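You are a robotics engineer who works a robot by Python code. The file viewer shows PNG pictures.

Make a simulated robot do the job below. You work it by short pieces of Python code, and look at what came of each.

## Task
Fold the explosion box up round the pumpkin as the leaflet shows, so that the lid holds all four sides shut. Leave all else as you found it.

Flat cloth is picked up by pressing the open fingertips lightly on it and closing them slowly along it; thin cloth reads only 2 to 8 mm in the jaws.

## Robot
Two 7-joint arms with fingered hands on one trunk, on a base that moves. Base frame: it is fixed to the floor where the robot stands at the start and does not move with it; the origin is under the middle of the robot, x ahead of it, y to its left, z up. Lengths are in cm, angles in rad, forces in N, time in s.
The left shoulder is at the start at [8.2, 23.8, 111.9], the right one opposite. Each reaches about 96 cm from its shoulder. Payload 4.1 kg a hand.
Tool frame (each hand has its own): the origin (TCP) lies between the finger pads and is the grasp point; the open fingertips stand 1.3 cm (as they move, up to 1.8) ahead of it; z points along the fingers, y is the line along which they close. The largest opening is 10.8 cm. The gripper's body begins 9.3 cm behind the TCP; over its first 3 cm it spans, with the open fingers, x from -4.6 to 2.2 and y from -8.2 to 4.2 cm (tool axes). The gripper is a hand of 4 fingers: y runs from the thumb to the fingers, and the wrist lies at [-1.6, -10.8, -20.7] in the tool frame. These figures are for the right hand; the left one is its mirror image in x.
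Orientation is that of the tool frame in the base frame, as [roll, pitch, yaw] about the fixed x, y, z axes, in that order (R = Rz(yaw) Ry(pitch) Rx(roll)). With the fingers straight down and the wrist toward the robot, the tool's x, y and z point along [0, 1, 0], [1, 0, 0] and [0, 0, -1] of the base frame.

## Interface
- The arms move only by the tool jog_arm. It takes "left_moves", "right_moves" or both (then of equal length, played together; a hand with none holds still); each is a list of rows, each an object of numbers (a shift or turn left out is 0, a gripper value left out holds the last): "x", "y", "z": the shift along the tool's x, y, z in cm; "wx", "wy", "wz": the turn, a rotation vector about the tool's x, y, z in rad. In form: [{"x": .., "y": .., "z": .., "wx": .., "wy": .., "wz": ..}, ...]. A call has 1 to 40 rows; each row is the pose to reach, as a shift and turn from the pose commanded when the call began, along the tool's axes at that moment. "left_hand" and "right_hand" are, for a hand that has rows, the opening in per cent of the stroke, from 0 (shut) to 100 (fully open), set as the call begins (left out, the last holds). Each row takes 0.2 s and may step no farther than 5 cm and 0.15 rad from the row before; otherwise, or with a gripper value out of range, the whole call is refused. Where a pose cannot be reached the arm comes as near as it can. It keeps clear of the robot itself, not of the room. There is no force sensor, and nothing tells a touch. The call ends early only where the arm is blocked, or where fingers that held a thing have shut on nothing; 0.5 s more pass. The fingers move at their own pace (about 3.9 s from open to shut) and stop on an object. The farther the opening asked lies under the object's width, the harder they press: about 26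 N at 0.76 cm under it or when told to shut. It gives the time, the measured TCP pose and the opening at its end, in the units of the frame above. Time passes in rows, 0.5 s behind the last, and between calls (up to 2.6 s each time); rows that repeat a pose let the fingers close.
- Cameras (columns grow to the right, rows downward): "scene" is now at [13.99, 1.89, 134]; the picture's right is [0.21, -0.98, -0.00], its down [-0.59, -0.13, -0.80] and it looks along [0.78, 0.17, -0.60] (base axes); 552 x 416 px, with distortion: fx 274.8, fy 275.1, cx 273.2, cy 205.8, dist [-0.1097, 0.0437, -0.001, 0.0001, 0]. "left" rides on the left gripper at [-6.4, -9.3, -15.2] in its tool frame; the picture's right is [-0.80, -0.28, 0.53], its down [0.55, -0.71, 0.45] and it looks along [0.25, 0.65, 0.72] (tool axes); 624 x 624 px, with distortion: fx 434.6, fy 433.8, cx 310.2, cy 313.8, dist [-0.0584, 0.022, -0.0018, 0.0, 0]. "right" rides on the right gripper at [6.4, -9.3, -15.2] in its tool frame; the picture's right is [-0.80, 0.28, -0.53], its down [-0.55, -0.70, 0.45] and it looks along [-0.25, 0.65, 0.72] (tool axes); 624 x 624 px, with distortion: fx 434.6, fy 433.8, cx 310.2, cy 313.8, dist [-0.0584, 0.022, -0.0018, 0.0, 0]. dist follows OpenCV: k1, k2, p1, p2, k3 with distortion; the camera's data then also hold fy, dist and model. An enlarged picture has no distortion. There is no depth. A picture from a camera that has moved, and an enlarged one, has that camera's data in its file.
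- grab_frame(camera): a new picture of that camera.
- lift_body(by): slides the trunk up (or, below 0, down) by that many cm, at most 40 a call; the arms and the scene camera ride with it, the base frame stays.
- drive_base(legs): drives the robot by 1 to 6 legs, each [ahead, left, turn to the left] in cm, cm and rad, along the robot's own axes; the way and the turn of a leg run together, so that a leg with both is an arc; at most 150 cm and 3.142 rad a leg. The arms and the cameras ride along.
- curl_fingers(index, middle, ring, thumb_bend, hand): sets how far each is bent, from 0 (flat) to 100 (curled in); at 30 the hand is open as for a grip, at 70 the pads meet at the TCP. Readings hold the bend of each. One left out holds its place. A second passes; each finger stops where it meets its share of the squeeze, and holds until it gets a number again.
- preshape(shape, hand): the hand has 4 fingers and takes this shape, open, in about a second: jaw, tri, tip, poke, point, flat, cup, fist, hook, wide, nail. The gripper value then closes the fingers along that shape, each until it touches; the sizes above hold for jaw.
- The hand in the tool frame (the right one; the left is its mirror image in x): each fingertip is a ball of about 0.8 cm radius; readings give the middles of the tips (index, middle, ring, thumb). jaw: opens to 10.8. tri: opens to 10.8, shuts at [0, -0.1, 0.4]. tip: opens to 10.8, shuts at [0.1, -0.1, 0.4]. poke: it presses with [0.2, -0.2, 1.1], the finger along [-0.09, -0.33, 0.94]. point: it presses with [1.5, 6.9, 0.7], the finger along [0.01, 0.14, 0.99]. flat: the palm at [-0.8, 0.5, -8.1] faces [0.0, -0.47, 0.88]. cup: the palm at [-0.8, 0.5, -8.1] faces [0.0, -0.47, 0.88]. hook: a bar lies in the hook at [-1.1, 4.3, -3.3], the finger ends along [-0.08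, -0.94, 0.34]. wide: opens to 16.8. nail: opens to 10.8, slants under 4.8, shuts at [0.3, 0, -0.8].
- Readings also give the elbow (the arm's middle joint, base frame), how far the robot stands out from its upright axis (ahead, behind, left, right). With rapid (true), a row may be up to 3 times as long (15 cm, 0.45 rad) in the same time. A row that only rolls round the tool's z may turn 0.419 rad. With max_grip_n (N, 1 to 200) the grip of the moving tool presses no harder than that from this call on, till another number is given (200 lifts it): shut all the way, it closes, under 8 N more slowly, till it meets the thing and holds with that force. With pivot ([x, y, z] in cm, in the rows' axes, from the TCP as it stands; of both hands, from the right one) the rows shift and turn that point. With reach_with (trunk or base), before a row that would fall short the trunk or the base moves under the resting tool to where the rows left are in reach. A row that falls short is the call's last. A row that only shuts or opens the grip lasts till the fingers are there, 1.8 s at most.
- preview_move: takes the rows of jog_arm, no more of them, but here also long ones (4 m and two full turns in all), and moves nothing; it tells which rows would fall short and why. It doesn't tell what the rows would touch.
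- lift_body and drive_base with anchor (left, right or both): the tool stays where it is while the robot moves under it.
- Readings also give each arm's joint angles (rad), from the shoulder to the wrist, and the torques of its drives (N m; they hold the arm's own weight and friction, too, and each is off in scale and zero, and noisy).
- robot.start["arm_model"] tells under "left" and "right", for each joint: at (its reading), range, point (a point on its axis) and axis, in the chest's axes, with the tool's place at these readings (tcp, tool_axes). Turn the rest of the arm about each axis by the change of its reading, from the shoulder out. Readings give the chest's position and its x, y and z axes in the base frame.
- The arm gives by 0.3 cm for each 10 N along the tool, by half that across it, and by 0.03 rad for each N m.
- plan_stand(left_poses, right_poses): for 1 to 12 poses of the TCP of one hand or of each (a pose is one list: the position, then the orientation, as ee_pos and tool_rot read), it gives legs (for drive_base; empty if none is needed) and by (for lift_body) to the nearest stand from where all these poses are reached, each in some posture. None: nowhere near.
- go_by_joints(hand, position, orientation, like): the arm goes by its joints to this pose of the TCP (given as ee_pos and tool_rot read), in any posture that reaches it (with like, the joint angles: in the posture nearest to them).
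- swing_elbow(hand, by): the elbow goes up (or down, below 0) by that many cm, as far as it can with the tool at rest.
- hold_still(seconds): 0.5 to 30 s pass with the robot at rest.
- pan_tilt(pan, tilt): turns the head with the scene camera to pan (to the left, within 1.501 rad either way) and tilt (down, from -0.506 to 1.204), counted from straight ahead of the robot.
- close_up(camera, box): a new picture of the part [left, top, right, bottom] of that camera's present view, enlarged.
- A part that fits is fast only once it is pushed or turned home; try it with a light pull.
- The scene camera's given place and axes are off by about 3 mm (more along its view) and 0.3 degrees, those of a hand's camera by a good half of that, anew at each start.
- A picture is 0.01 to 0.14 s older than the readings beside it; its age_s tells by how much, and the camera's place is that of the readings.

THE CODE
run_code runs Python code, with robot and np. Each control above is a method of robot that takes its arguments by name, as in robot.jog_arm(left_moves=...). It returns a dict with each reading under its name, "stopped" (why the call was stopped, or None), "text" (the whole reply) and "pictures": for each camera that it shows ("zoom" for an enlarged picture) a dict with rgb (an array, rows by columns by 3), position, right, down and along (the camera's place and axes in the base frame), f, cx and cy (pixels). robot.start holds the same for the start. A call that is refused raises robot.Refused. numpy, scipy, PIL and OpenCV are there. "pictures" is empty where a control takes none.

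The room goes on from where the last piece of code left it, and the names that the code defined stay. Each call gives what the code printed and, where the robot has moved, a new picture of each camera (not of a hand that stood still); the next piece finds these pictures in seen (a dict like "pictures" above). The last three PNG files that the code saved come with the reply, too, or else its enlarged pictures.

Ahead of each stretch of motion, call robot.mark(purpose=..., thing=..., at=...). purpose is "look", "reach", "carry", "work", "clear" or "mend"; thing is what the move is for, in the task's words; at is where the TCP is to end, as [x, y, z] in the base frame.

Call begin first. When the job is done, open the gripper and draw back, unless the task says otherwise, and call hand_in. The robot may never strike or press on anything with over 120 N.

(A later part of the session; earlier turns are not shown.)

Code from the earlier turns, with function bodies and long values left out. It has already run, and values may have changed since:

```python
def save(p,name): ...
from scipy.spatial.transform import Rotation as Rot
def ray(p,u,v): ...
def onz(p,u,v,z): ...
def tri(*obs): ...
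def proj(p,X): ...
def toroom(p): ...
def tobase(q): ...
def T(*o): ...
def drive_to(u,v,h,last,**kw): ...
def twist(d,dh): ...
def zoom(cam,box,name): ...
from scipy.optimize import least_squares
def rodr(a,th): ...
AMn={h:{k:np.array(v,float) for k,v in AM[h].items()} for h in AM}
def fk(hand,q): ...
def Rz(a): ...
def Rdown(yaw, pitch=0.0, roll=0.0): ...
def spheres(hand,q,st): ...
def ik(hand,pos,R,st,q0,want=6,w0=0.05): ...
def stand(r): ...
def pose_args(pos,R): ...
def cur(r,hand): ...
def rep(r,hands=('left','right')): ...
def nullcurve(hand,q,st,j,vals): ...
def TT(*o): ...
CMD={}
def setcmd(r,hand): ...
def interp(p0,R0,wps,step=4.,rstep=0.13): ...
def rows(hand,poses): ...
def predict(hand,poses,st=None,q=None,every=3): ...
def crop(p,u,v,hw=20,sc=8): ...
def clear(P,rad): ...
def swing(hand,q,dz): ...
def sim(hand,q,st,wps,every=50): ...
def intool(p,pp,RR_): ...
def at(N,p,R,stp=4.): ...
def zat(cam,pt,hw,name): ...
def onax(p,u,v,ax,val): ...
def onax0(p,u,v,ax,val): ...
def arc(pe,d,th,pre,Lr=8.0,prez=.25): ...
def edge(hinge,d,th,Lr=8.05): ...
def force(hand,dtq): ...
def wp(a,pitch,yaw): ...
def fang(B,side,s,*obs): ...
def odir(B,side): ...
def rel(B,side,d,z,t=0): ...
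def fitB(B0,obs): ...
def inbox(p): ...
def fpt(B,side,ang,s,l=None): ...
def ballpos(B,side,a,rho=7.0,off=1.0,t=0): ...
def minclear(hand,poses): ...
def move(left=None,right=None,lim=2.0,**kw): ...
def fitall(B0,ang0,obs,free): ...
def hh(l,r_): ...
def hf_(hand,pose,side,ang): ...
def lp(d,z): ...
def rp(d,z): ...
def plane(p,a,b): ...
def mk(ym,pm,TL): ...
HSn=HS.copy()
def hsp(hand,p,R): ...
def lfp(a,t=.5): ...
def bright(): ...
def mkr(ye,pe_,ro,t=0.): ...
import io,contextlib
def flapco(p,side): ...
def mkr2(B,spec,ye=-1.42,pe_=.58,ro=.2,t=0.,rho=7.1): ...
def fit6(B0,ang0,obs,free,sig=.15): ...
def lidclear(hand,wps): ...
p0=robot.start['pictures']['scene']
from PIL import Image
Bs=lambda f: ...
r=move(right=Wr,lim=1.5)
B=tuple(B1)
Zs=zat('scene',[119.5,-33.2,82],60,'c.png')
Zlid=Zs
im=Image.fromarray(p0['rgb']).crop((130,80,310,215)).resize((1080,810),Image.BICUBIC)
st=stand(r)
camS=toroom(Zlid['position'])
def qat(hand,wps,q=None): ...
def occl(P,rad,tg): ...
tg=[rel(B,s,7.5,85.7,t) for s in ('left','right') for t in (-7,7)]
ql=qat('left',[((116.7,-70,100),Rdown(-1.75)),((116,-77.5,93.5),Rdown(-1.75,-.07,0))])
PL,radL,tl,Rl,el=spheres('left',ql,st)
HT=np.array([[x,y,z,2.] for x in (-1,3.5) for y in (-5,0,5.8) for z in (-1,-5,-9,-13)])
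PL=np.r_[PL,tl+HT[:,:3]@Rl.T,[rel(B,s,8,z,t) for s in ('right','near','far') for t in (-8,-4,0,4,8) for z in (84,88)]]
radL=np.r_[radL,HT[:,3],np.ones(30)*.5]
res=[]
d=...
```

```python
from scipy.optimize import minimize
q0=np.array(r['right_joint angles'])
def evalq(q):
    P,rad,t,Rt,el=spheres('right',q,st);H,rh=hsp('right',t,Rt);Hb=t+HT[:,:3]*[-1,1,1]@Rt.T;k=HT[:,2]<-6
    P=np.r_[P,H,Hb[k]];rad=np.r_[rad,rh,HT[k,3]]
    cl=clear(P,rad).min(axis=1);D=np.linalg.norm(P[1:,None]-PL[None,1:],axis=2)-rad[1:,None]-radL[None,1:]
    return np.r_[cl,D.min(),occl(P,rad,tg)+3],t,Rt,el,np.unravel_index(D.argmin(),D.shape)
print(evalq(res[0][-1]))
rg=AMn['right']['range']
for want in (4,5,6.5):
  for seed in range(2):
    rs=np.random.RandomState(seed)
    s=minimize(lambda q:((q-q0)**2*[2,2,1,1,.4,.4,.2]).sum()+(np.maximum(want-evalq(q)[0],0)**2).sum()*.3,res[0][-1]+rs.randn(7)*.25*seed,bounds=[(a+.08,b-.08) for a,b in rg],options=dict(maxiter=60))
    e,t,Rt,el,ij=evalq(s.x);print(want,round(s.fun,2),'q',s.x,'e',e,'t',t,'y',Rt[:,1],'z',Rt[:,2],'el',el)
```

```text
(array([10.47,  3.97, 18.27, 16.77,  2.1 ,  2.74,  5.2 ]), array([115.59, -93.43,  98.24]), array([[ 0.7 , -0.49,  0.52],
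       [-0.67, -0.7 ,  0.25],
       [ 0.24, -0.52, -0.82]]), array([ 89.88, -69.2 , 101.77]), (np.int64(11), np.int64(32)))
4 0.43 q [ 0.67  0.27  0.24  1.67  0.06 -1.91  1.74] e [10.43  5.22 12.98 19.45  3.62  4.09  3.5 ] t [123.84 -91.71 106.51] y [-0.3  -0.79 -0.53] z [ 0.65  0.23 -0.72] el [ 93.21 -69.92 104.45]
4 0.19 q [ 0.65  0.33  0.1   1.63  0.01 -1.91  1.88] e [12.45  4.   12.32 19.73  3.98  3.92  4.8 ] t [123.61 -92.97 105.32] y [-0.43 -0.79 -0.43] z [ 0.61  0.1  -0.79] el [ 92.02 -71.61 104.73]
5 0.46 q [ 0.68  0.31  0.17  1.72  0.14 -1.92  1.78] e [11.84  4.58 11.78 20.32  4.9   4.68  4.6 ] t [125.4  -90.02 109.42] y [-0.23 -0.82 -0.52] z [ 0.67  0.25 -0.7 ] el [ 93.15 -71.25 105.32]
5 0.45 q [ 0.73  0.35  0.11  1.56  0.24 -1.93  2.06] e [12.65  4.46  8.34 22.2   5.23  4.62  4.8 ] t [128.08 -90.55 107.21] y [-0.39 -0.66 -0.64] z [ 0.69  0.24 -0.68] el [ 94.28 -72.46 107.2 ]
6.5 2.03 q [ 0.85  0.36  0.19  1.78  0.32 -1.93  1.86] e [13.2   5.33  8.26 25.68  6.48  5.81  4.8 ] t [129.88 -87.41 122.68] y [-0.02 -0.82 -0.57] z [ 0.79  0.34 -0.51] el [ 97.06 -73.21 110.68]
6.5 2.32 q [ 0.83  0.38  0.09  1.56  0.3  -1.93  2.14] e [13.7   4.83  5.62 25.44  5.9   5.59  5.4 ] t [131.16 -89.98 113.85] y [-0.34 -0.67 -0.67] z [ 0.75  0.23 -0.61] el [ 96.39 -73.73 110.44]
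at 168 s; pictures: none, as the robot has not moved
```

```python
qp=np.array([0.68,0.30,0.17,1.70,0.14,-1.90,1.80]);e,tp,Rp_,el,_=evalq(qp);print(e,tp)
R0=CMD['right'][1];slerp=lambda Ra,Rb,f:Ra@Rot.from_rotvec(Rot.from_matrix(Ra.T@Rb).as_rotvec()*f).as_matrix()
Wr=[((116.6,-82.9,86.3),slerp(R0,Rp_,.08)),((117.2,-83.5,89),slerp(R0,Rp_,.2)),(tp,Rp_,3.)]
predict('right',interp(*CMD['right'],Wr),every=1)
YL=.289-np.pi/2;LID=np.array([119.53,-33.18,86.2])
Wl=[((122.2,-60.5,82.5),Rdown(-1.75,-.18)),((121.7,-58,86),Rdown(-1.69,-.1),4.5),((121,-54.5,88.7),Rdown(-1.62,-.04),4.6),((120.3,-47,91),Rdown(-1.5)),((119.53,-33.18,91),Rdown(YL),3.6)]
predict('left',interp(*CMD['left'],Wl),every=1)
for h_,W_ in (('right',Wr),('left',Wl)):
    print(robot.preview_move(**{h_+'_moves':rows(h_,interp(*CMD[h_],W_))})['text'][:400])
```

```text
[11.36  4.83 11.08 20.14  5.02  4.22  4.1 ] [126.08 -89.91 108.7 ]
0 [116.6 -82.9  86.3] err 0.01 el [ 86.95 -65.91  98.62] q [ 0.44  0.22 -0.1   1.53 -0.05 -1.99  1.84] cl [ 8.28  4.26 11.5  13.62]
1 [117.2 -83.5  89. ] err 0.01 el [ 86.94 -66.3   98.78] q [ 0.44  0.23 -0.06  1.6  -0.03 -2.    1.83] cl [ 8.64  4.   12.22 13.78]
2 [118.31 -84.3   91.46] err 0.01 el [ 87.59 -66.88  99.35] q [ 0.47  0.24 -0.03  1.63 -0.01 -2.    1.82] cl [ 8.93  4.03 12.24 14.35]
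3 [119.42 -85.1   93.93] err 0.01 el [ 88.31 -67.46  99.98] q [ 0.49  0.25 -0.    1.66  0.01 -1.99  1.82] cl [ 9.23  4.15 12.27 14.98]
4 [120.53 -85.9   96.39] err 0.01 el [ 89.08 -68.04 100.68] q [ 0.52  0.26  0.03  1.68  0.03 -1.98  1.81] cl [ 9.55  4.24 12.31 15.68]
5 [121.64 -86.7   98.85] err 0.01 el [ 89.89 -68.62 101.45] q [ 0.55  0.26  0.06  1.69  0.05 -1.97  1.81] cl [ 9.89  4.28 12.37 16.45]
6 [122.75 -87.5  101.31] err 0.01 el [ 90.73 -69.2  102.28] q [ 0.58  0.27  0.09  1.7   0.07 -1.96  1.8 ] cl [10.24  4.4  12.42 17.28]
7 [123.86 -88.31 103.78] err 0.01 el [ 91.57 -69.76 103.18] q [ 0.61  0.28  0.11  1.71  0.1  -1.94  1.8 ] cl [10.61  4.56 12.48 18.18]
8 [124.97 -89.11 106.24] err 0.01 el [ 92.43 -70.32 104.13] q [ 0.65  0.29  0.14  1.71  0.12 -1.92  1.8 ] cl [11.    4.77 12.53 19.13]
9 [126.08 -89.91 108.7 ] err 0.01 el [ 93.27 -70.86 105.14] q [ 0.68  0.3   0.17  1.7   0.14 -1.9   1.8 ] cl [11.4   4.8  12.57 20.14]
0 [122.2 -60.5  82.5] err 0.01 el [126.18 -16.21 116.53] q [ 1.12  0.44 -1.73  1.52  0.8  -0.24  0.43] cl [12.02 44.02  5.32  9.26]
1 [121.7 -58.   86. ] err 0.0 el [127.3  -13.78 118.19] q [ 1.13  0.52 -1.67  1.69  0.75 -0.44  0.54] cl [11.05 43.45  4.2  13.09]
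2 [121.  -54.5  88.7] err 0.0 el [128.03 -10.78 119.41] q [ 1.13  0.6  -1.63  1.86  0.69 -0.6   0.65] cl [ 9.89 43.5   3.47 15.99]
3 [120.65 -50.75  89.85] err 0.01 el [128.08  -7.16 119.55] q [ 1.09  0.69 -1.61  1.98  0.62 -0.68  0.72] cl [ 9.11 44.69  3.42 17.2 ]
4 [120.3 -47.   91. ] err 0.01 el [127.88  -3.69 119.98] q [ 1.06  0.78 -1.59  2.1   0.57 -0.76  0.79] cl [ 8.37 46.06  3.62 18.41]
5 [120.11 -43.55  91.  ] err 0.01 el [127.04  -0.13 119.57] q [ 1.    0.85 -1.58  2.17  0.5  -0.79  0.84] cl [ 7.71 47.77  4.46 18.41]
6 [119.91 -40.09  91.  ] err 0.01 el [125.91   3.39 119.41] q [ 0.94  0.93 -1.57  2.24  0.43 -0.81  0.88] cl [ 7.08 49.6   5.59 18.41]
7 [119.72 -36.63  91.  ] err 0.01 el [124.51   6.86 119.52] q [ 0.87  1.01 -1.56  2.31  0.36 -0.83  0.92] cl [ 6.47 51.55  6.99 18.41]
8 [119.53 -33.18  91.  ] err 0.01 el [122.84  10.25 119.94] q [ 0.81  1.09 -1.54  2.36  0.3  -0.83  0.96] cl [ 5.88 53.58  8.66 18.41]
every row is in reach
right fingertips at the last pose, as now bent (base frame): [[155.3, -2.0, 107.9], [151.9, -2.3, 112.0], [149.9, -2.5, 111.9], [153.8, 1.8, 110.6]]
every row is in reach
left fingertips at the last pose, as now bent (base frame): [[121.0, 37.2, 90.9], [116.7, 43.8, 97.0], [117.3, 45.3, 97.6], [118.6, 39.6, 93.8]]
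at 168 s; pictures: scene
```

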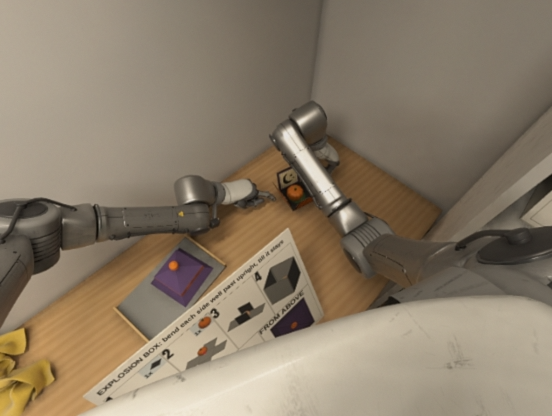

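```python
Wl=[((121.9,-60.5,82.5),Rdown(-1.70,-.2)),((121.0,-58,86),Rdown(-1.60,-.14),4.5),((120.1,-54.5,88.7),Rdown(-1.51,-.09),4.6),((119.5,-47,91),Rdown(-1.41,-.03)),((119.53,-33.18,90.5),Rdown(YL),3.6)]
robot.mark(purpose='reach',thing='lid',at=tobase([119.53,-33.18,86.45]).tolist())
r=move(left=Wl,right=Wr)
if not r['stopped']:
    r=robot.preshape(shape='tri',hand='left');rep(r,['left'])
Za=zat('left',[119.5,-33.2,83],230,'a.png');Zb=zat('scene',[119.5,-33.2,83],50,'b.png');Zs=zat('scene',[B[0],B[1],82],40,'c.png');bright()
```

```text
left min clear [ 5.81 41.9   5.59  9.17 44.87]
right min clear [ 8.28  4.   11.5  13.62 11.59]
left cmd [119.53 -33.18  90.5 ] err [-0.03 -0.01 -0.06] [0.0, -0.002, -0.0]
right cmd [126.08 -89.91 108.7 ] err [ 0.11  0.25 -0.05] [-0.003, 0.0, 0.002]
stopped None t 170.9 stand [ 74.49 -27.08  -0.41 131.08]
left [119.5  -33.19  90.44] y [ 0.28 -0.96  0.  ] z [ 0.  0. -1.] w 0.02 point [28.0, 100.0, 100.0, 99.0] 
  elbow [121.45  10.95 117.88] q [ 0.73  1.07 -1.45  2.36  0.32 -0.87  0.89] clear [ 5.51 53.38  9.9  18.22 70.83]
  tips [[-1.48, 6.81, -0.02], [1.08, -0.66, -6.05], [2.67, -1.13, -6.72], [-1.09, 3.42, -2.85]] 
  tips room [[120.02, -40.14, 90.46], [120.34, -32.25, 96.49], [121.72, -31.34, 97.16], [119.43, -36.78, 93.29]] 
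  tq [13.72, 7.65, 9.97, 6.99, -1.58, 0.2, -0.06]
right [126.2  -89.66 108.65] y [-0.24 -0.81 -0.54] z [ 0.68  0.26 -0.69] w 3.21 nail [65.0, 93.0, 95.0, 30.0] 
  elbow [ 92.99 -70.56 105.17] q [ 0.68  0.3   0.17  1.71  0.14 -1.9   1.81] clear [11.46  4.78 12.78 20.34 11.81]
  tips [[0.11, 2.37, -0.71], [-0.88, -0.41, -5.13], [-2.78, -0.81, -5.97], [0.0, -2.49, -0.86]] 
  tips room [[125.23, -91.82, 107.92], [122.2, -90.18, 111.97], [120.4, -89.08, 111.84], [126.2, -87.86, 110.57]] 
  tq [22.25, 6.95, 1.18, 8.01, -0.77, 0.98, 0.13]
stopped None t 171.8 stand [ 74.48 -27.07  -0.41 131.08]
left [119.46 -33.22  90.46] y [ 0.28 -0.96  0.  ] z [ 0.  0. -1.] w 10.39 tri [31.0, 33.0, 96.0, 29.0] 
  elbow [121.45  10.95 117.88] q [ 0.73  1.07 -1.45  2.36  0.32 -0.87  0.89] clear [ 5.55 53.37  9.92 18.27 70.83]
  tips [[-1.02, 6.08, 0.36], [0.97, 5.81, 0.32], [2.68, -0.94, -6.06], [0.69, -5.7, 0.24]] 
  tips room [[120.22, -39.34, 90.1], [122.05, -38.52, 90.14], [121.75, -31.56, 96.52], [118.5, -27.56, 90.22]] 
  tq [13.83, 8.07, 9.96, 6.98, -1.52, 0.21, -0.07]
at 172 s; pictures: scene, right, left, a.png, b.png, c.png
```

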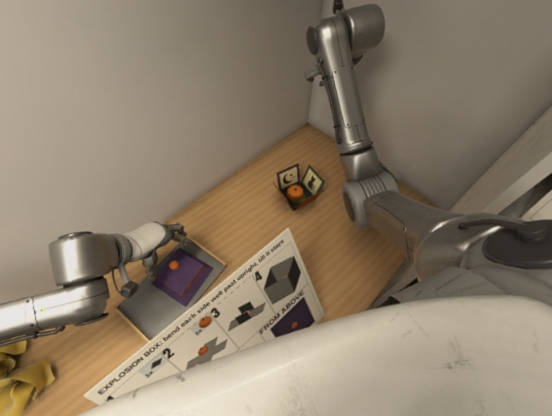

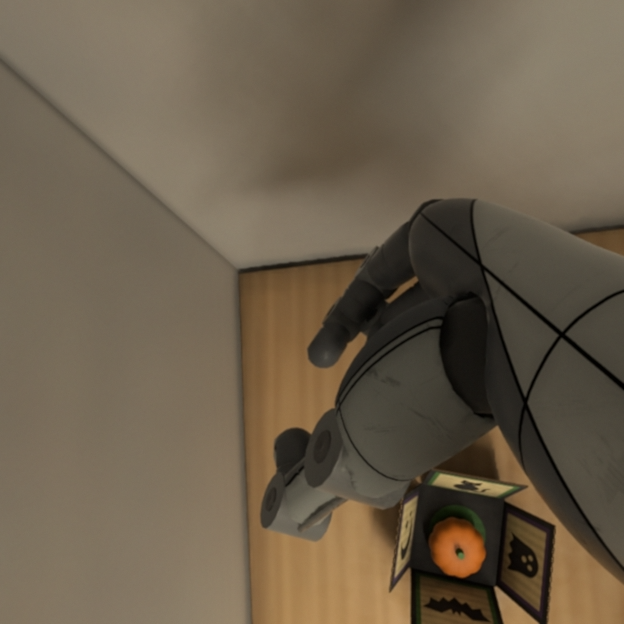

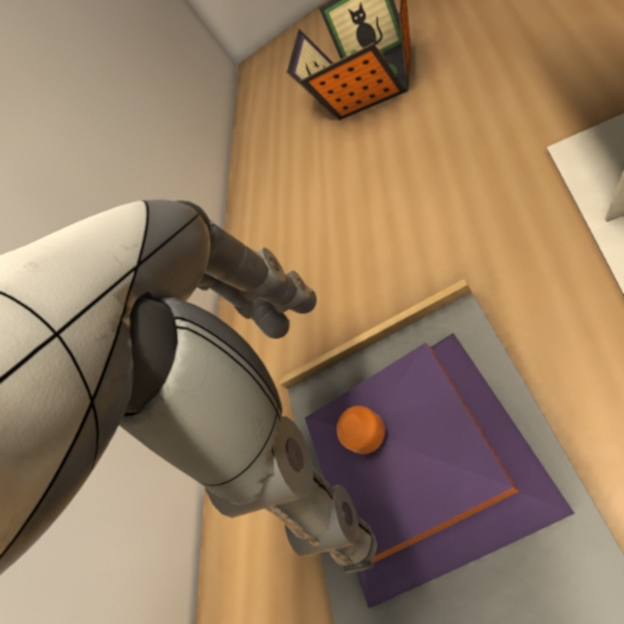

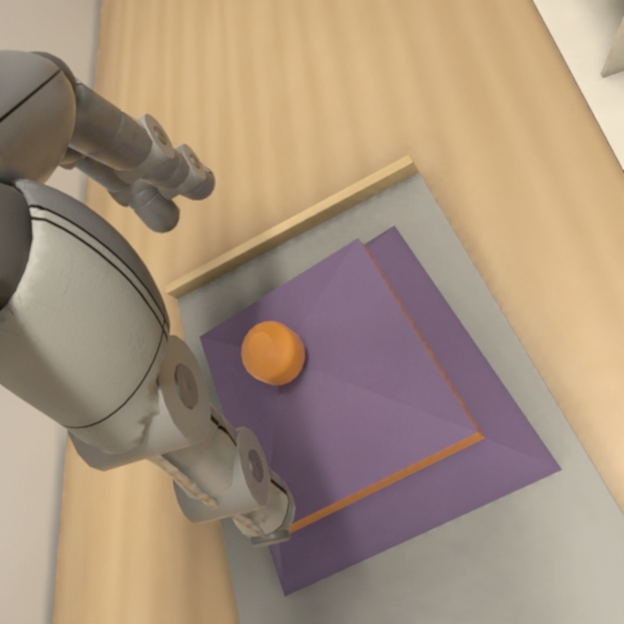

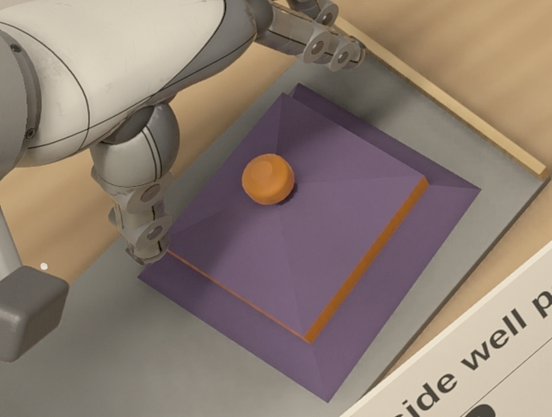

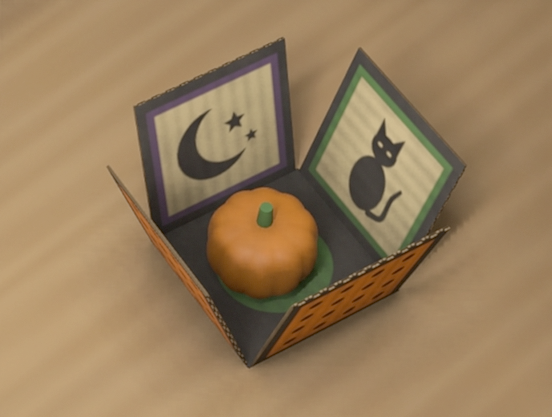

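```python
DIM=np.array([6.3,4.65,3.55,7.55])
def lpt(k,sx,sy,D): return np.array([[sx*D[0],sy*D[0],0],[sx*D[1],sy*D[1],D[2]],[0,0,D[3]]][k])
def fitlid(p0,R0,obs,dims=False,sig=(.03,.3,.3)):
    cams=list({id(o[0]):o[0] for o in obs}.values());ci={id(c):i for i,c in enumerate(cams)}
    def f(x):
        R_=Rot.from_rotvec(x[3:6]).as_matrix()@R0;D=DIM+x[6:10];off=x[10:].reshape(-1,3);e=[]
        for p,u,v,k,sx,sy in obs:
            X=tobase(x[:3]+R_@lpt(k,sx,sy,D)+off[ci[id(p)]]);e+=list((proj(p,X)[0]-[u,v])/p['f']*np.linalg.norm(X-p['position'])/.05)
        return np.r_[e,(off/np.array(sig)[:len(cams),None]).ravel(),x[6:10]/(1 if dims else .001)]
    s=least_squares(f,np.r_[p0,np.zeros(7+3*len(cams))]);R_=Rot.from_rotvec(s.x[3:6]).as_matrix()@R0
    print('lid',s.x[:3],'rpy',Rot.from_matrix(R_).as_euler('xyz').round(3).tolist(),'dim',DIM+s.x[6:10],'off',s.x[10:],'res',s.fun[:2*len(obs)]*.05)
    return s.x[:3],R_,DIM+s.x[6:10]
obs=[(Za,395,226,0,-1,-1),(Za,561,469,0,-1,1),(Za,285,596,0,1,1),(Za,359,239,1,-1,-1),(Za,480,432,1,-1,1),(Za,201,337,1,1,-1),(Za,273.5,353,2,0,0),
(Zb,298,83,0,1,-1),(Zb,481,188,0,-1,-1),(Zb,328,402,0,-1,1),(Zb,137,278,0,1,1),(Zb,283,92,1,1,-1),(Zb,424,175,1,-1,-1),(Zb,306,337,1,-1,1),(Zb,268.5,180,2,0,0)]
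pl_,Rl_,D_=fitlid([119.53,-33.18,78.65],Rz(.289),obs,True);print('knob',pl_+Rl_@[0,0,D_[3]])
X=tobase(pl_+Rl_@[0,0,D_[3]]);print('dia',63/Za['f']*((X-Za['position'])@Za['along']))
Zk=zat('left',LID,50,'a.png');Zk2=zat('scene',LID,20,'b.png')
```

```text
lid [119.49 -33.08  78.83] rpy [0.001, -0.004, 0.296] dim [6.2  4.61 3.44 7.45] off [-0.    0.    0.    0.01 -0.26 -0.02] res [-0.05 -0.01  0.02 -0.02  0.03 -0.    0.01 -0.01 -0.02  0.01 -0.02  0.03
  0.03 -0.01 -0.01 -0.03 -0.    0.05  0.03  0.01  0.01 -0.04 -0.01  0.03
  0.03  0.03 -0.07  0.01  0.02 -0.05]
knob [119.47 -33.09  86.28]
dia 2.373742670326661
at 172 s; pictures: a.png, b.png
```

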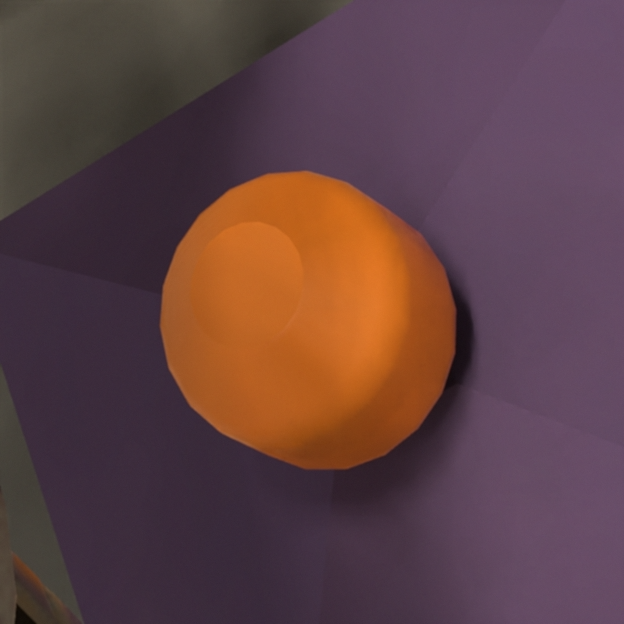

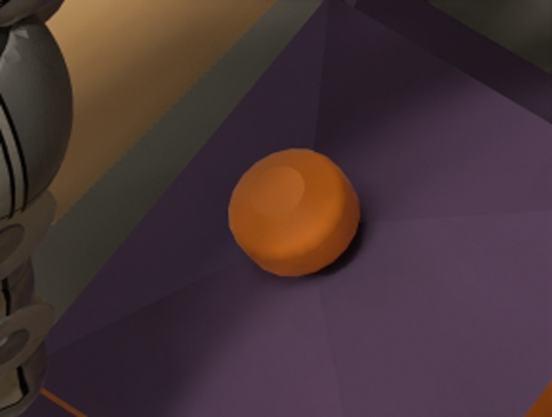

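```python
DIM=np.array([6.24,4.63,3.48,7.5])
YL=.293-np.pi/2
g=np.array([119.5,-33.08,86.55])
r=move(left=[(g,Rdown(YL),.55)],left_hand=36,max_grip_n=18)
Za=zat('left',LID,110,'a.png');Zb=zat('scene',LID,25,'b.png')
```

```text
left min clear [ 5.31 53.59 10.04 13.97 70.88]
left cmd [119.5  -33.08  86.55] err [-0.08 -0.08 -0.17] [0.001, -0.003, 0.005]
stopped None t 173.8 stand [ 74.48 -27.06  -0.41 131.08]
left [119.42 -33.16  86.38] y [ 0.29 -0.96 -0.  ] z [ 0.  0. -1.] w 3.59 tri [57.0, 58.0, 96.0, 57.0] 
  elbow [120.33  10.65 115.1 ] q [ 0.65  1.02 -1.46  2.27  0.25 -0.83  0.87] clear [ 5.05 53.39 11.17 14.32 70.95]
  tips [[-0.96, 2.58, 0.35], [0.98, 2.54, 0.42], [2.67, -0.78, -6.1], [0.14, -2.47, 0.33]] 
  tips room [[119.27, -35.91, 86.03], [121.11, -35.3, 85.96], [121.73, -31.64, 92.49], [118.83, -30.75, 86.05]] 
  tq [12.95, 8.05, 9.96, 7.28, -1.56, 0.27, -0.08]
at 174 s; pictures: scene, left, a.png, b.png
```

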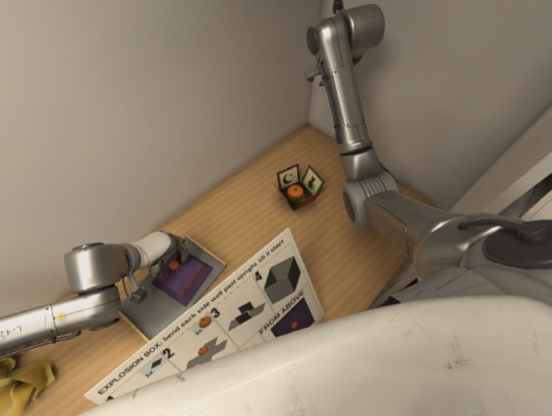

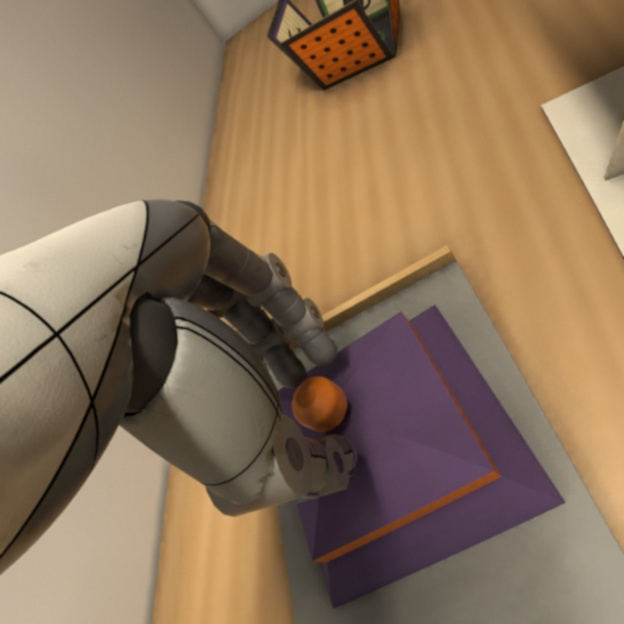

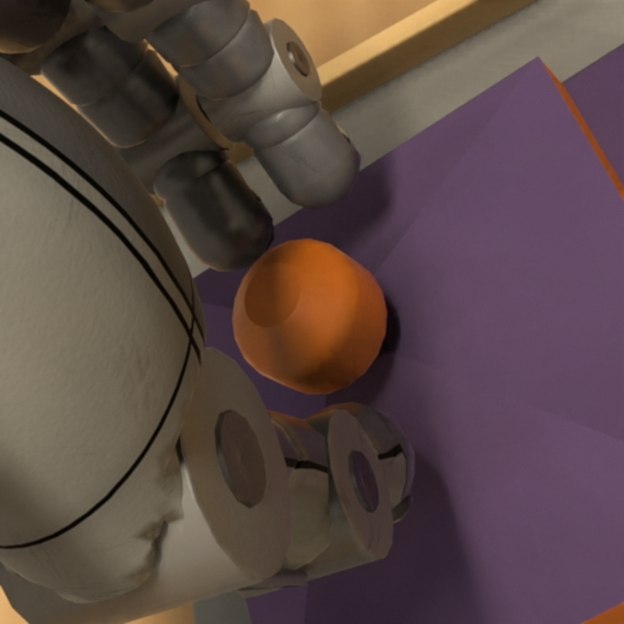

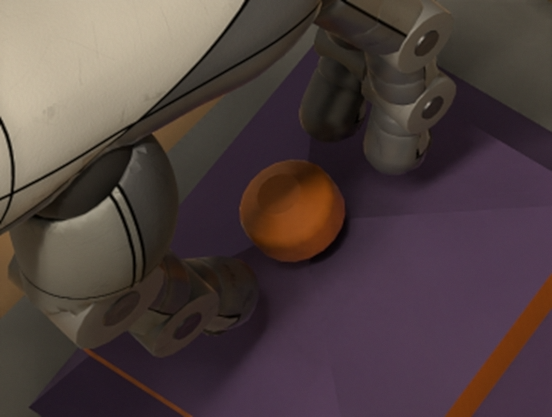

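```python
k=T((Za,310,316),(Zb,292,211));i_=T((Za,314,163),(Zb,394,143));m_=T((Za,230,229),(Zb,331,112));th_=T((Za,364,455),(Zb,226,293))
print(k,i_,m_,th_)
R_=CMD['left'][1]
for x in (i_,m_,th_): print(R_.T@(x[0]-k[0]))
```

```text
(array([119.83, -33.32,  85.72]), [0.05, 0.05]) (array([119.62, -36.04,  85.7 ]), [0.04, 0.04]) (array([121.45, -35.37,  85.56]), [0.05, 0.05]) (array([119.28, -31.09,  85.36]), [0.01, 0.01])
[-0.99  2.55  0.02]
[0.96 2.44 0.15]
[ 0.12 -2.29  0.36]
at 174 s; pictures: none, as the robot has not moved
```

```python
r=move(left=[CMD['left']],left_hand=0,max_grip_n=18)
if 1.5<r['left_width']<2.8 and not r['stopped']:
    robot.mark(purpose='carry',thing='lid',at=tobase([B[0],B[1],90.5]).tolist())
    r=move(left=[(g+[0,0,.6],Rdown(YL)),(g+[0,0,1.8],Rdown(YL)),(g+[0,-.3,3.5],Rdown(YL)),(g+[0,-1.5,5.5],Rdown(YL-.02))])
Za=zat('left',CMD['left'][0]-[0,0,4],230,'a.png');Zb=zat('scene',CMD['left'][0]-[0,0,5],50,'b.png')
```

```text
left min clear [ 5.31 53.6  11.13 13.97 70.97]
left cmd [119.5  -33.08  86.55] err [-0.07 -0.07 -0.12] [0.0, -0.003, 0.005]
stopped None t 175.7 stand [ 74.47 -27.06  -0.41 131.08]
left [119.43 -33.15  86.43] y [ 0.29 -0.96  0.  ] z [ 0.  0. -1.] w 1.49 tri [65.0, 66.0, 98.0, 64.0] 
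  elbow [120.29  10.75 115.32] q [ 0.65  1.02 -1.46  2.27  0.25 -0.83  0.87] clear [ 5.04 53.38 11.18 14.32 70.95]
  tips [[-0.94, 1.45, 0.36], [1.0, 1.24, 0.38], [2.73, -0.72, -6.4], [-0.04, -1.66, 0.25]] 
  tips room [[118.96, -34.81, 86.07], [120.75, -34.04, 86.05], [121.81, -31.66, 92.84], [118.91, -31.57, 86.18]] 
  tq [12.97, 7.52, 9.76, 7.33, -1.45, 0.13, -0.03]
at 176 s; pictures: scene, left, a.png, b.png
```

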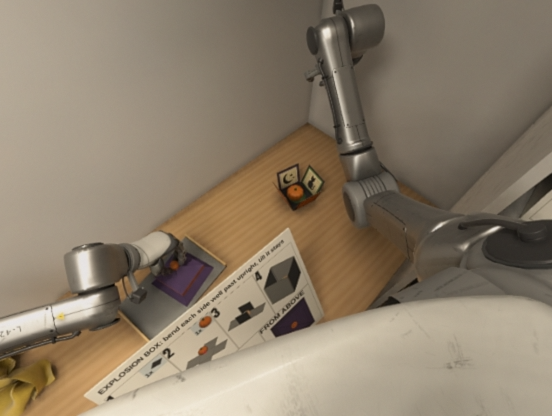

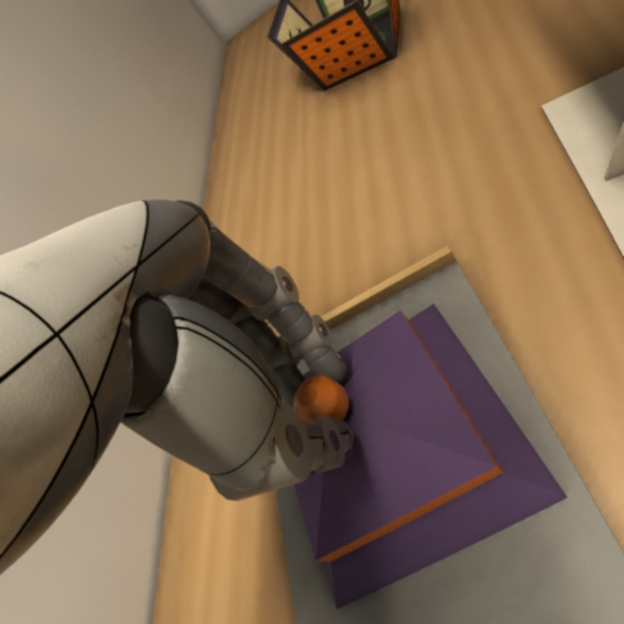

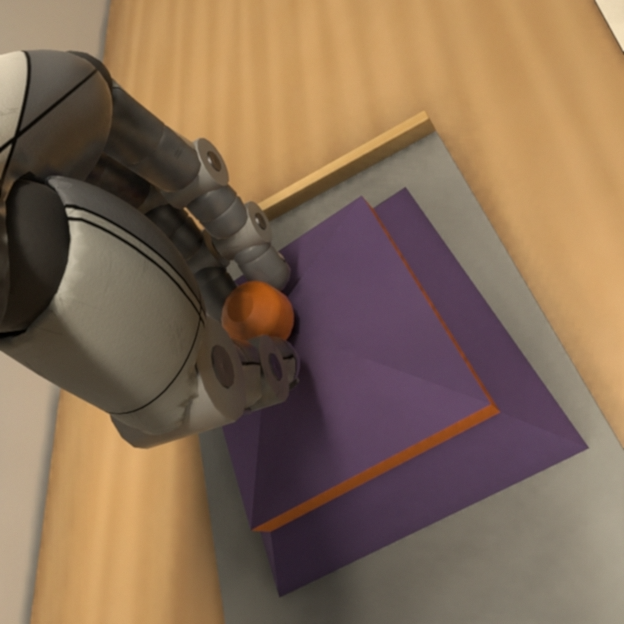

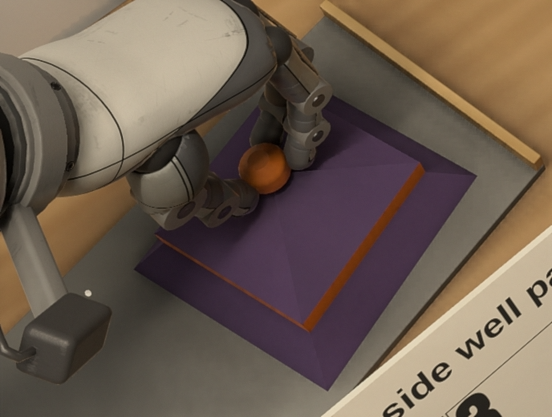

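```python
obs=[(Za,405,186,0,-1,-1),(Za,589,447,0,-1,1),(Za,279,597,0,1,1),(Za,362,195,1,-1,-1),(Za,495,403,1,-1,1),(Za,252,529,1,1,1),(Za,258,316,2,0,0),
(Zb,477,176,0,-1,-1),(Zb,328,390,0,-1,1),(Zb,134,268,0,1,1),(Zb,420,162,1,-1,-1),(Zb,305,325,1,-1,1),(Zb,265,169,2,0,0)]
pl_,Rl_,D_=fitlid([119.53,-33.18,78.65],Rz(.289),obs)
def setgrip(pl_,Rl_):
    global GP,GR
    ph,Rh=cur(r,'left');GP=Rh.T@(pl_-ph);GR=Rh.T@Rl_;print('GP',GP)
setgrip(pl_,Rl_)
def lidpose(x,y,z,sx,sy,stp=4.):
    Rl=Rz(B[2])@Rot.from_rotvec([sy,-sx,0]).as_matrix();Rh=Rl@GR.T
    return (np.array([B[0],B[1],z])+Rz(B[2])@[x,y,0]-Rh@GP,Rh,stp)
hv=lidpose(-.9,-1.4,88.0,.08,.08);print(hv)
Wl=[(g+[0,0,.6],Rdown(YL)),(g+[0,0,1.9],Rdown(YL)),(g+[-.2,-.6,3.8],Rdown(YL)),(g+[-.7,-2.4,6],Rdown(YL-.01)),(g+[-1.4,-5.3,7.8],Rdown(YL-.03)),((116.2,-49,96.3),Rdown(YL-.13)),((115.3,-67,97),slerp(Rdown(YL),hv[1],.75)),((115.1,-73,96.8),slerp(Rdown(YL),hv[1],.92),3.1),(hv[0]+[0,1.3,.5],hv[1],2),hv]
predict('left',interp(*CMD['left'],Wl),every=1)
print(robot.preview_move(left_moves=rows('left',interp(*CMD['left'],Wl)))['text'][:200])
```

```text
lid [119.46 -33.12  78.88] rpy [-0.003, -0.008, 0.313] dim [6.24 4.63 3.48 7.5 ] off [-0.    0.    0.    0.17 -0.3  -0.42] res [ 0.   -0.01 -0.01 -0.01 -0.01 -0.02  0.05 -0.   -0.06  0.02  0.01  0.04
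  0.03 -0.02  0.   -0.07  0.03  0.02 -0.02  0.04  0.03  0.01 -0.07  0.02
  0.03 -0.03]
GP [ 0.02 -0.02  7.55]
(array([114.85, -77.44,  95.5 ]), array([[ 0.97, -0.23,  0.09],
       [-0.24, -0.97,  0.06],
       [ 0.07, -0.08, -0.99]]), 4.0)
0 [119.5  -33.08  87.15] err 0.0 el [120.53  10.67 115.74] q [ 0.67  1.03 -1.46  2.27  0.27 -0.82  0.87] cl [ 5.37 53.6  10.97 14.56]
1 [119.5  -33.08  88.45] err 0.01 el [120.9   10.77 116.55] q [ 0.69  1.05 -1.45  2.3   0.29 -0.83  0.87] cl [ 5.52 53.61 10.6  15.86]
2 [119.3  -33.68  90.35] err 0.01 el [121.6   10.32 117.4 ] q [ 0.72  1.05 -1.45  2.34  0.33 -0.87  0.88] cl [ 5.54 53.01  9.9  17.75]
3 [118.8  -35.48  92.55] err 0.01 el [122.85   8.6  117.96] q [ 0.78  1.02 -1.44  2.38  0.37 -0.93  0.9 ] cl [ 5.62 51.37  8.65 19.96]
4 [118.1  -38.38  94.35] err 0.01 el [124.36   5.57 118.03] q [ 0.85  0.96 -1.44  2.38  0.43 -0.99  0.91] cl [ 5.91 48.86  7.14 21.76]
5 [117.47 -41.92  95.  ] err 0.01 el [125.6    1.79 117.66] q [ 0.91  0.87 -1.44  2.34  0.47 -1.02  0.91] cl [ 5.95 46.08  5.9  22.41]
6 [116.83 -45.46  95.65] err 0.01 el [126.52  -2.01 117.59] q [ 0.96  0.78 -1.44  2.29  0.52 -1.04  0.9 ] cl [ 6.07 43.36  4.98 23.06]
7 [116.2 -49.   96.3] err 0.01 el [127.12  -5.79 117.78] q [ 1.02  0.7  -1.44  2.23  0.57 -1.05  0.89] cl [ 6.24 40.71  4.38 23.71]
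8 [116.02 -52.6   96.44] err 0.01 el [127.5   -9.7  118.43] q [ 1.08  0.61 -1.45  2.14  0.63 -1.04  0.85] cl [ 6.41 38.42  4.   23.9 ]
9 [115.84 -56.2   96.58] err 0.01 el [127.53 -13.52 119.27] q [ 1.14  0.53 -1.46  2.05  0.69 -1.01  0.79] cl [ 6.59 36.29  3.97 24.09]
10 [115.66 -59.8   96.72] err 0.01 el [127.19 -17.27 120.23] q [ 1.19  0.45 -1.46  1.94  0.77 -0.98  0.73] cl [ 6.78 34.34  4.31 24.27]
11 [115.48 -63.4   96.86] err 0.01 el [126.48 -20.95 121.29] q [ 1.25  0.37 -1.47  1.83  0.84 -0.95  0.65] cl [ 6.99 32.61  5.02 24.45]
12 [115.3 -67.   97. ] err 0.01 el [125.37 -24.59 122.38] q [ 1.31  0.28 -1.47  1.7   0.93 -0.91  0.55] cl [ 7.87 31.14  6.13 24.63]
13 [115.2 -70.   96.9] err 0.01 el [124.07 -27.53 123.1 ] q [ 1.34  0.21 -1.47  1.58  1.02 -0.88  0.46] cl [ 9.21 30.24  7.43 24.55]
14 [115.1 -73.   96.8] err 0.01 el [122.38 -30.49 123.74] q [ 1.38  0.12 -1.47  1.44  1.11 -0.85  0.34] cl [11.   29.58  9.12 24.48]
15 [114.98 -74.57  96.4 ] err 0.01 el [121.23 -32.06 123.77] q [ 1.4   0.07 -1.47  1.36  1.16 -0.83  0.27] cl [11.87 29.23 10.27 24.08]
16 [114.85 -76.14  96.  ] err 0.01 el [119.91 -33.66 123.76] q [ 1.41  0.02 -1.47  1.27  1.21 -0.82  0.2 ] cl [12.78 28.96 11.59 23.69]
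17 [114.85 -77.44  95.5 ] err 0.01 el [118.68 -34.93 123.55] q [ 1.41 -0.02 -1.46  1.19  1.24 -0.81  0.15] cl [12.99 28.59 12.82 23.19]
every row is in reach
left fingertips at the last pose, as now bent (base frame): [[138.2, 2.2, 94.9], [140.0, 3.1, 95.0], [140.5, 4.9, 102.1], [138.0, 5.4, 95.3]]
at 176 s; pictures: scene
```

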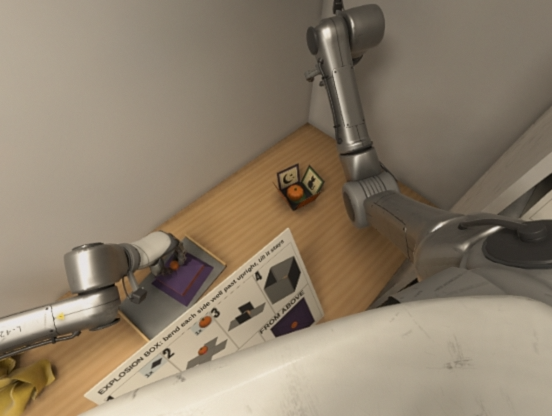

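```python
def armarm(wps):
    ql=qat('left',wps);P,ra,t,Rt,_=spheres('left',ql,stand(r));H=HT.copy();H[:,1]=np.clip(H[:,1],-4,3)
    P=np.r_[P,t+H[:,:3]@Rt.T];ra=np.r_[ra,H[:,3]];Q,rb,_,_,_=spheres('right',r['right_joint angles'],stand(r))
    return (np.linalg.norm(P[1:,None]-Q[None,1:],axis=2)-ra[1:,None]-rb[None,1:]).min()
d=armarm(Wl);print(d);assert d>2.5
robot.mark(purpose='carry',thing='lid',at=tobase(hv[0]).tolist())
r=move(left=Wl)
def look3(z=86):
    global Za,Zb,Zs
    c=[B[0],B[1],z];Za=zat('left',c,215,'a.png');Zb=zat('right',c,130,'b.png');Zs=zat('scene',c,45,'c.png');bright()
look3()
```

```text
0.021364577966471288
Traceback (most recent call last):
  File "code145", line 5, in <module>
    d=armarm(Wl);print(d);assert d>2.5
                                 ^^^^^
AssertionError
at 176 s; pictures: none, as the robot has not moved
```

```python
def armarm(wps,qr=None,show=False):
    ql=qat('left',wps);P,ra,t,Rt,_=spheres('left',ql,stand(r));H=HT.copy();H[:,1]=np.clip(H[:,1],-4,3)
    P=np.r_[P,t+H[:,:3]@Rt.T];ra=np.r_[ra,H[:,3]];Q,rb,_,_,_=spheres('right',r['right_joint angles'] if qr is None else qr,stand(r))
    D=np.linalg.norm(P[:,None]-Q[None],axis=2)-ra[:,None]-rb[None];D[0]=99
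    if show:
        for k in np.argsort(D.ravel())[:8]:
            i,j=np.unravel_index(k,D.shape);print(round(D[i,j],1),i,Rt.T@(P[i]-t),P[i],j,Q[j],rb[j])
    return D.min()
armarm(Wl,show=True)
print(spheres('right',r['right_joint angles'],stand(r))[0]);print(HSn)
```

```text
0.0 14 [ -4.82 -11.6  -20.11] [111.03 -66.32 116.09] 11 [107.35 -76.58 117.72] 5.5
0.5 14 [ -4.82 -11.6  -20.11] [111.03 -66.32 116.09] 10 [104.49 -75.62 114.4 ] 5.5
0.8 18 [  1.62  -7.81 -16.69] [116.7  -71.31 112.86] 11 [107.35 -76.58 117.72] 5.5
0.8 21 [ -6.4  -9.3 -15.2] [109.41 -67.87 110.91] 10 [104.49 -75.62 114.4 ] 5.5
0.9 17 [  1.62 -10.82 -20.69] [117.03 -68.64 117.08] 12 [110.21 -77.55 121.05] 5.5
1.2 18 [  1.62  -7.81 -16.69] [116.7  -71.31 112.86] 12 [110.21 -77.55 121.05] 5.5
1.3 14 [ -4.82 -11.6  -20.11] [111.03 -66.32 116.09] 12 [110.21 -77.55 121.05] 5.5
1.3 21 [ -6.4  -9.3 -15.2] [109.41 -67.87 110.91] 9 [101.63 -74.66 111.08] 5.5
[[ 72.26 -52.07 131.59]
 [ 75.38 -54.88 127.64]
 [ 78.33 -57.54 123.92]
 [ 81.28 -60.19 120.19]
 [ 84.23 -62.84 116.47]
 [ 87.18 -65.5  112.74]
 [ 90.12 -68.15 109.01]
 [ 93.07 -70.81 105.29]
 [ 97.35 -72.73 108.18]
 [101.63 -74.66 111.08]
 [104.49 -75.62 114.4 ]
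 [107.35 -76.58 117.72]
 [110.21 -77.55 121.05]
 [113.07 -78.51 124.37]
 [115.93 -79.48 127.69]
 [109.96 -83.09 135.3 ]
 [111.58 -84.22 131.82]
 [113.2  -85.36 128.34]
 [115.22 -86.77 123.99]
 [117.04 -88.05 120.09]
 [118.66 -89.18 116.61]
 [122.14 -89.4  127.73]]
[[  0.12   2.35  -0.78   0.95]
 [  0.     4.    -1.56   1.25]
 [  0.1    4.6   -2.75   1.  ]
 [  0.2    5.2   -3.93   1.4 ]
 [  0.5    4.1   -6.3    1.2 ]
 [  0.9    3.    -8.6    1.5 ]
 [ -1.    -0.42  -5.05   0.9 ]
 [ -1.     1.2   -3.6    1.2 ]
 [ -1.     3.3   -4.2    1.4 ]
 [ -1.1    3.    -8.6    1.5 ]
 [ -2.8    0.8   -4.3    1.2 ]
 [ -2.8    3.    -4.5    1.4 ]
 [ -3.2    2.8   -8.8    1.7 ]
 [  0.    -2.45  -0.88   1.  ]
 [ -0.3   -4.75  -1.6    1.5 ]
 [ -0.2   -4.4   -3.4    1.2 ]
 [  0.    -4.1   -5.15   1.8 ]
 [  0.    -3.5   -8.5    2.3 ]
 [  0.5    0.   -10.5    2.  ]
 [ -3.1    0.   -10.5    2.  ]
 [  0.3   -3.   -12.8    2.2 ]
 [ -2.9   -3.   -12.8    2.2 ]
 [ -1.5   -5.5  -15.     3.3 ]
 [ -1.6   -7.6  -16.3    4.5 ]
 [ -1.6  -10.8  -20.7    5.5 ]
 [ -1.6  -15.   -26.3    5.  ]
 [  6.8  -10.3  -16.3    2.8 ]]
at 176 s; pictures: none, as the robot has not moved
```

```python
hv=lidpose(.8,1.3,88.0,-.08,-.08)
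Wl=[(g+[0,0,.6],Rdown(YL)),(g+[0,0,1.9],Rdown(YL)),(g+[-.2,-.6,3.8],Rdown(YL)),(g+[-.7,-2.4,6],Rdown(YL-.01)),(g+[-1.4,-5.3,7.8],Rdown(YL-.02)),((116.6,-49,96.3),Rdown(YL-.08,-.03)),((116.8,-60,97),Rdown(YL-.18,-.06)),((117.3,-67,97),slerp(Rdown(YL,-.08),hv[1],.65)),((117.9,-70.5,96.8),slerp(Rdown(YL,-.08),hv[1],.82)),(hv[0]+[0,1.4,.6],slerp(Rdown(YL,-.08),hv[1],.95)),hv]
predict('left',interp(*CMD['left'],Wl),every=1)
lv=lidpose(-.65,-1.1,85.2,0,0)
print(armarm(Wl),armarm(Wl+[lv]),armarm(Wl+[lidpose(0,0,82.7,0,0)]))
print(robot.preview_move(left_moves=rows('left',interp(*CMD['left'],Wl)))['text'][:200])
```

```text
0 [119.5  -33.08  87.15] err 0.0 el [120.53  10.67 115.74] q [ 0.67  1.03 -1.46  2.27  0.27 -0.82  0.87] cl [ 5.37 53.6  10.97 14.56]
1 [119.5  -33.08  88.45] err 0.01 el [120.9   10.77 116.55] q [ 0.69  1.05 -1.45  2.3   0.29 -0.83  0.87] cl [ 5.52 53.61 10.6  15.86]
2 [119.3  -33.68  90.35] err 0.01 el [121.6   10.32 117.4 ] q [ 0.72  1.05 -1.45  2.34  0.33 -0.87  0.88] cl [ 5.54 53.01  9.9  17.75]
3 [118.8  -35.48  92.55] err 0.01 el [122.85   8.6  117.96] q [ 0.78  1.02 -1.44  2.38  0.37 -0.93  0.9 ] cl [ 5.62 51.37  8.65 19.96]
4 [118.1  -38.38  94.35] err 0.01 el [124.31   5.55 117.89] q [ 0.84  0.95 -1.44  2.38  0.42 -1.    0.92] cl [ 5.85 48.75  7.19 21.76]
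5 [117.6  -41.92  95.  ] err 0.01 el [125.36   1.99 117.24] q [ 0.89  0.87 -1.44  2.34  0.45 -1.03  0.93] cl [ 5.84 45.99  6.14 22.38]
6 [117.1  -45.46  95.65] err 0.01 el [126.13  -1.6  116.86] q [ 0.94  0.78 -1.43  2.29  0.47 -1.06  0.94] cl [ 5.88 43.29  5.37 23.  ]
7 [116.6 -49.   96.3] err 0.01 el [126.62  -5.16 116.72] q [ 0.98  0.7  -1.43  2.24  0.5  -1.07  0.94] cl [ 5.97 40.68  4.88 23.62]
8 [116.67 -52.67  96.53] err 0.01 el [126.89  -8.53 116.92] q [ 1.03  0.62 -1.42  2.15  0.54 -1.04  0.91] cl [ 6.3  38.65  4.61 23.83]
9 [116.73 -56.33  96.77] err 0.01 el [126.91 -11.83 117.26] q [ 1.07  0.55 -1.42  2.06  0.59 -1.    0.87] cl [ 6.64 36.78  4.59 24.03]
10 [116.8 -60.   97. ] err 0.01 el [126.69 -15.09 117.75] q [ 1.11  0.47 -1.42  1.96  0.63 -0.96  0.83] cl [ 6.98 35.11  4.81 24.23]
11 [117.05 -63.5   97.  ] err 0.01 el [126.59 -18.02 119.1 ] q [ 1.17  0.42 -1.42  1.83  0.77 -0.85  0.71] cl [ 8.17 34.84  4.91 24.16]
12 [117.3 -67.   97. ] err 0.01 el [126.19 -21.23 120.7 ] q [ 1.24  0.35 -1.44  1.7   0.93 -0.75  0.56] cl [ 9.65 34.85  5.31 24.08]
13 [117.9 -70.5  96.8] err 0.0 el [125.24 -25.   122.6 ] q [ 1.31  0.27 -1.46  1.52  1.17 -0.66  0.33] cl [11.89 35.34  6.26 23.84]
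14 [118.55 -72.87  96.1 ] err 0.01 el [123.89 -27.85 123.13] q [ 1.35  0.2  -1.45  1.36  1.39 -0.64  0.08] cl [13.76 36.19  7.12 23.11]
15 [118.55 -74.27  95.5 ] err 0.01 el [122.75 -29.52 122.79] q [ 1.35  0.14 -1.43  1.27  1.48 -0.65 -0.04] cl [14.47 36.2   6.57 22.5 ]
6.577648151884102 3.1631664240846433 4.761943800231686
every row is in reach
left fingertips at the last pose, as now bent (base frame): [[139.3, 6.9, 95.3], [141.1, 7.7, 95.1], [142.2, 11.0, 101.5], [139.1, 10.0, 95.0]]
at 176 s; pictures: scene
```

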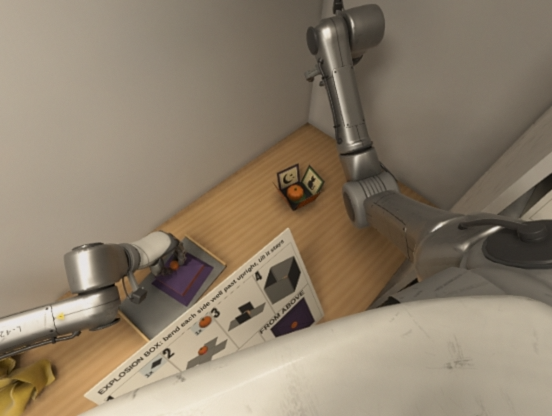

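```python
robot.mark(purpose='carry',thing='lid',at=tobase(hv[0]).tolist())
r=move(left=Wl)
def look3(z=86):
    global Za,Zb,Zs
    c=[B[0],B[1],z];Za=zat('left',c,215,'a.png');Zb=zat('right',c,130,'b.png');Zs=zat('scene',c,45,'c.png');bright()
look3()
```

```text
left min clear [ 5.37 34.84  4.59 14.56 29.53]
left cmd [118.55 -74.27  95.5 ] err [ 0.19 -0.04  0.15] [-0.0, -0.004, 0.001]
stopped None t 180.2 stand [ 74.54 -27.22  -0.41 130.98]
left [118.73 -74.31  95.65] y [-0.23 -0.97  0.08] z [-0.1  -0.06 -0.99] w 1.32 tri [66.0, 67.0, 100.0, 64.0] 
  elbow [122.78 -29.32 123.08] q [ 1.36  0.16 -1.43  1.29  1.46 -0.65 -0.01] clear [14.6  36.16  6.72 23.15 29.53]
  tips [[-0.91, 1.43, 0.45], [0.89, 1.28, 0.35], [2.73, -0.37, -7.13], [-0.04, -1.66, 0.25]] 
  tips room [[117.48, -75.5, 95.39], [119.26, -75.78, 95.33], [122.15, -74.19, 102.49], [119.05, -72.7, 95.27]] 
  tq [23.41, 3.52, 12.41, 2.89, -1.03, 0.54, -0.1]
at 180 s; pictures: scene, left, a.png, b.png, c.png
```

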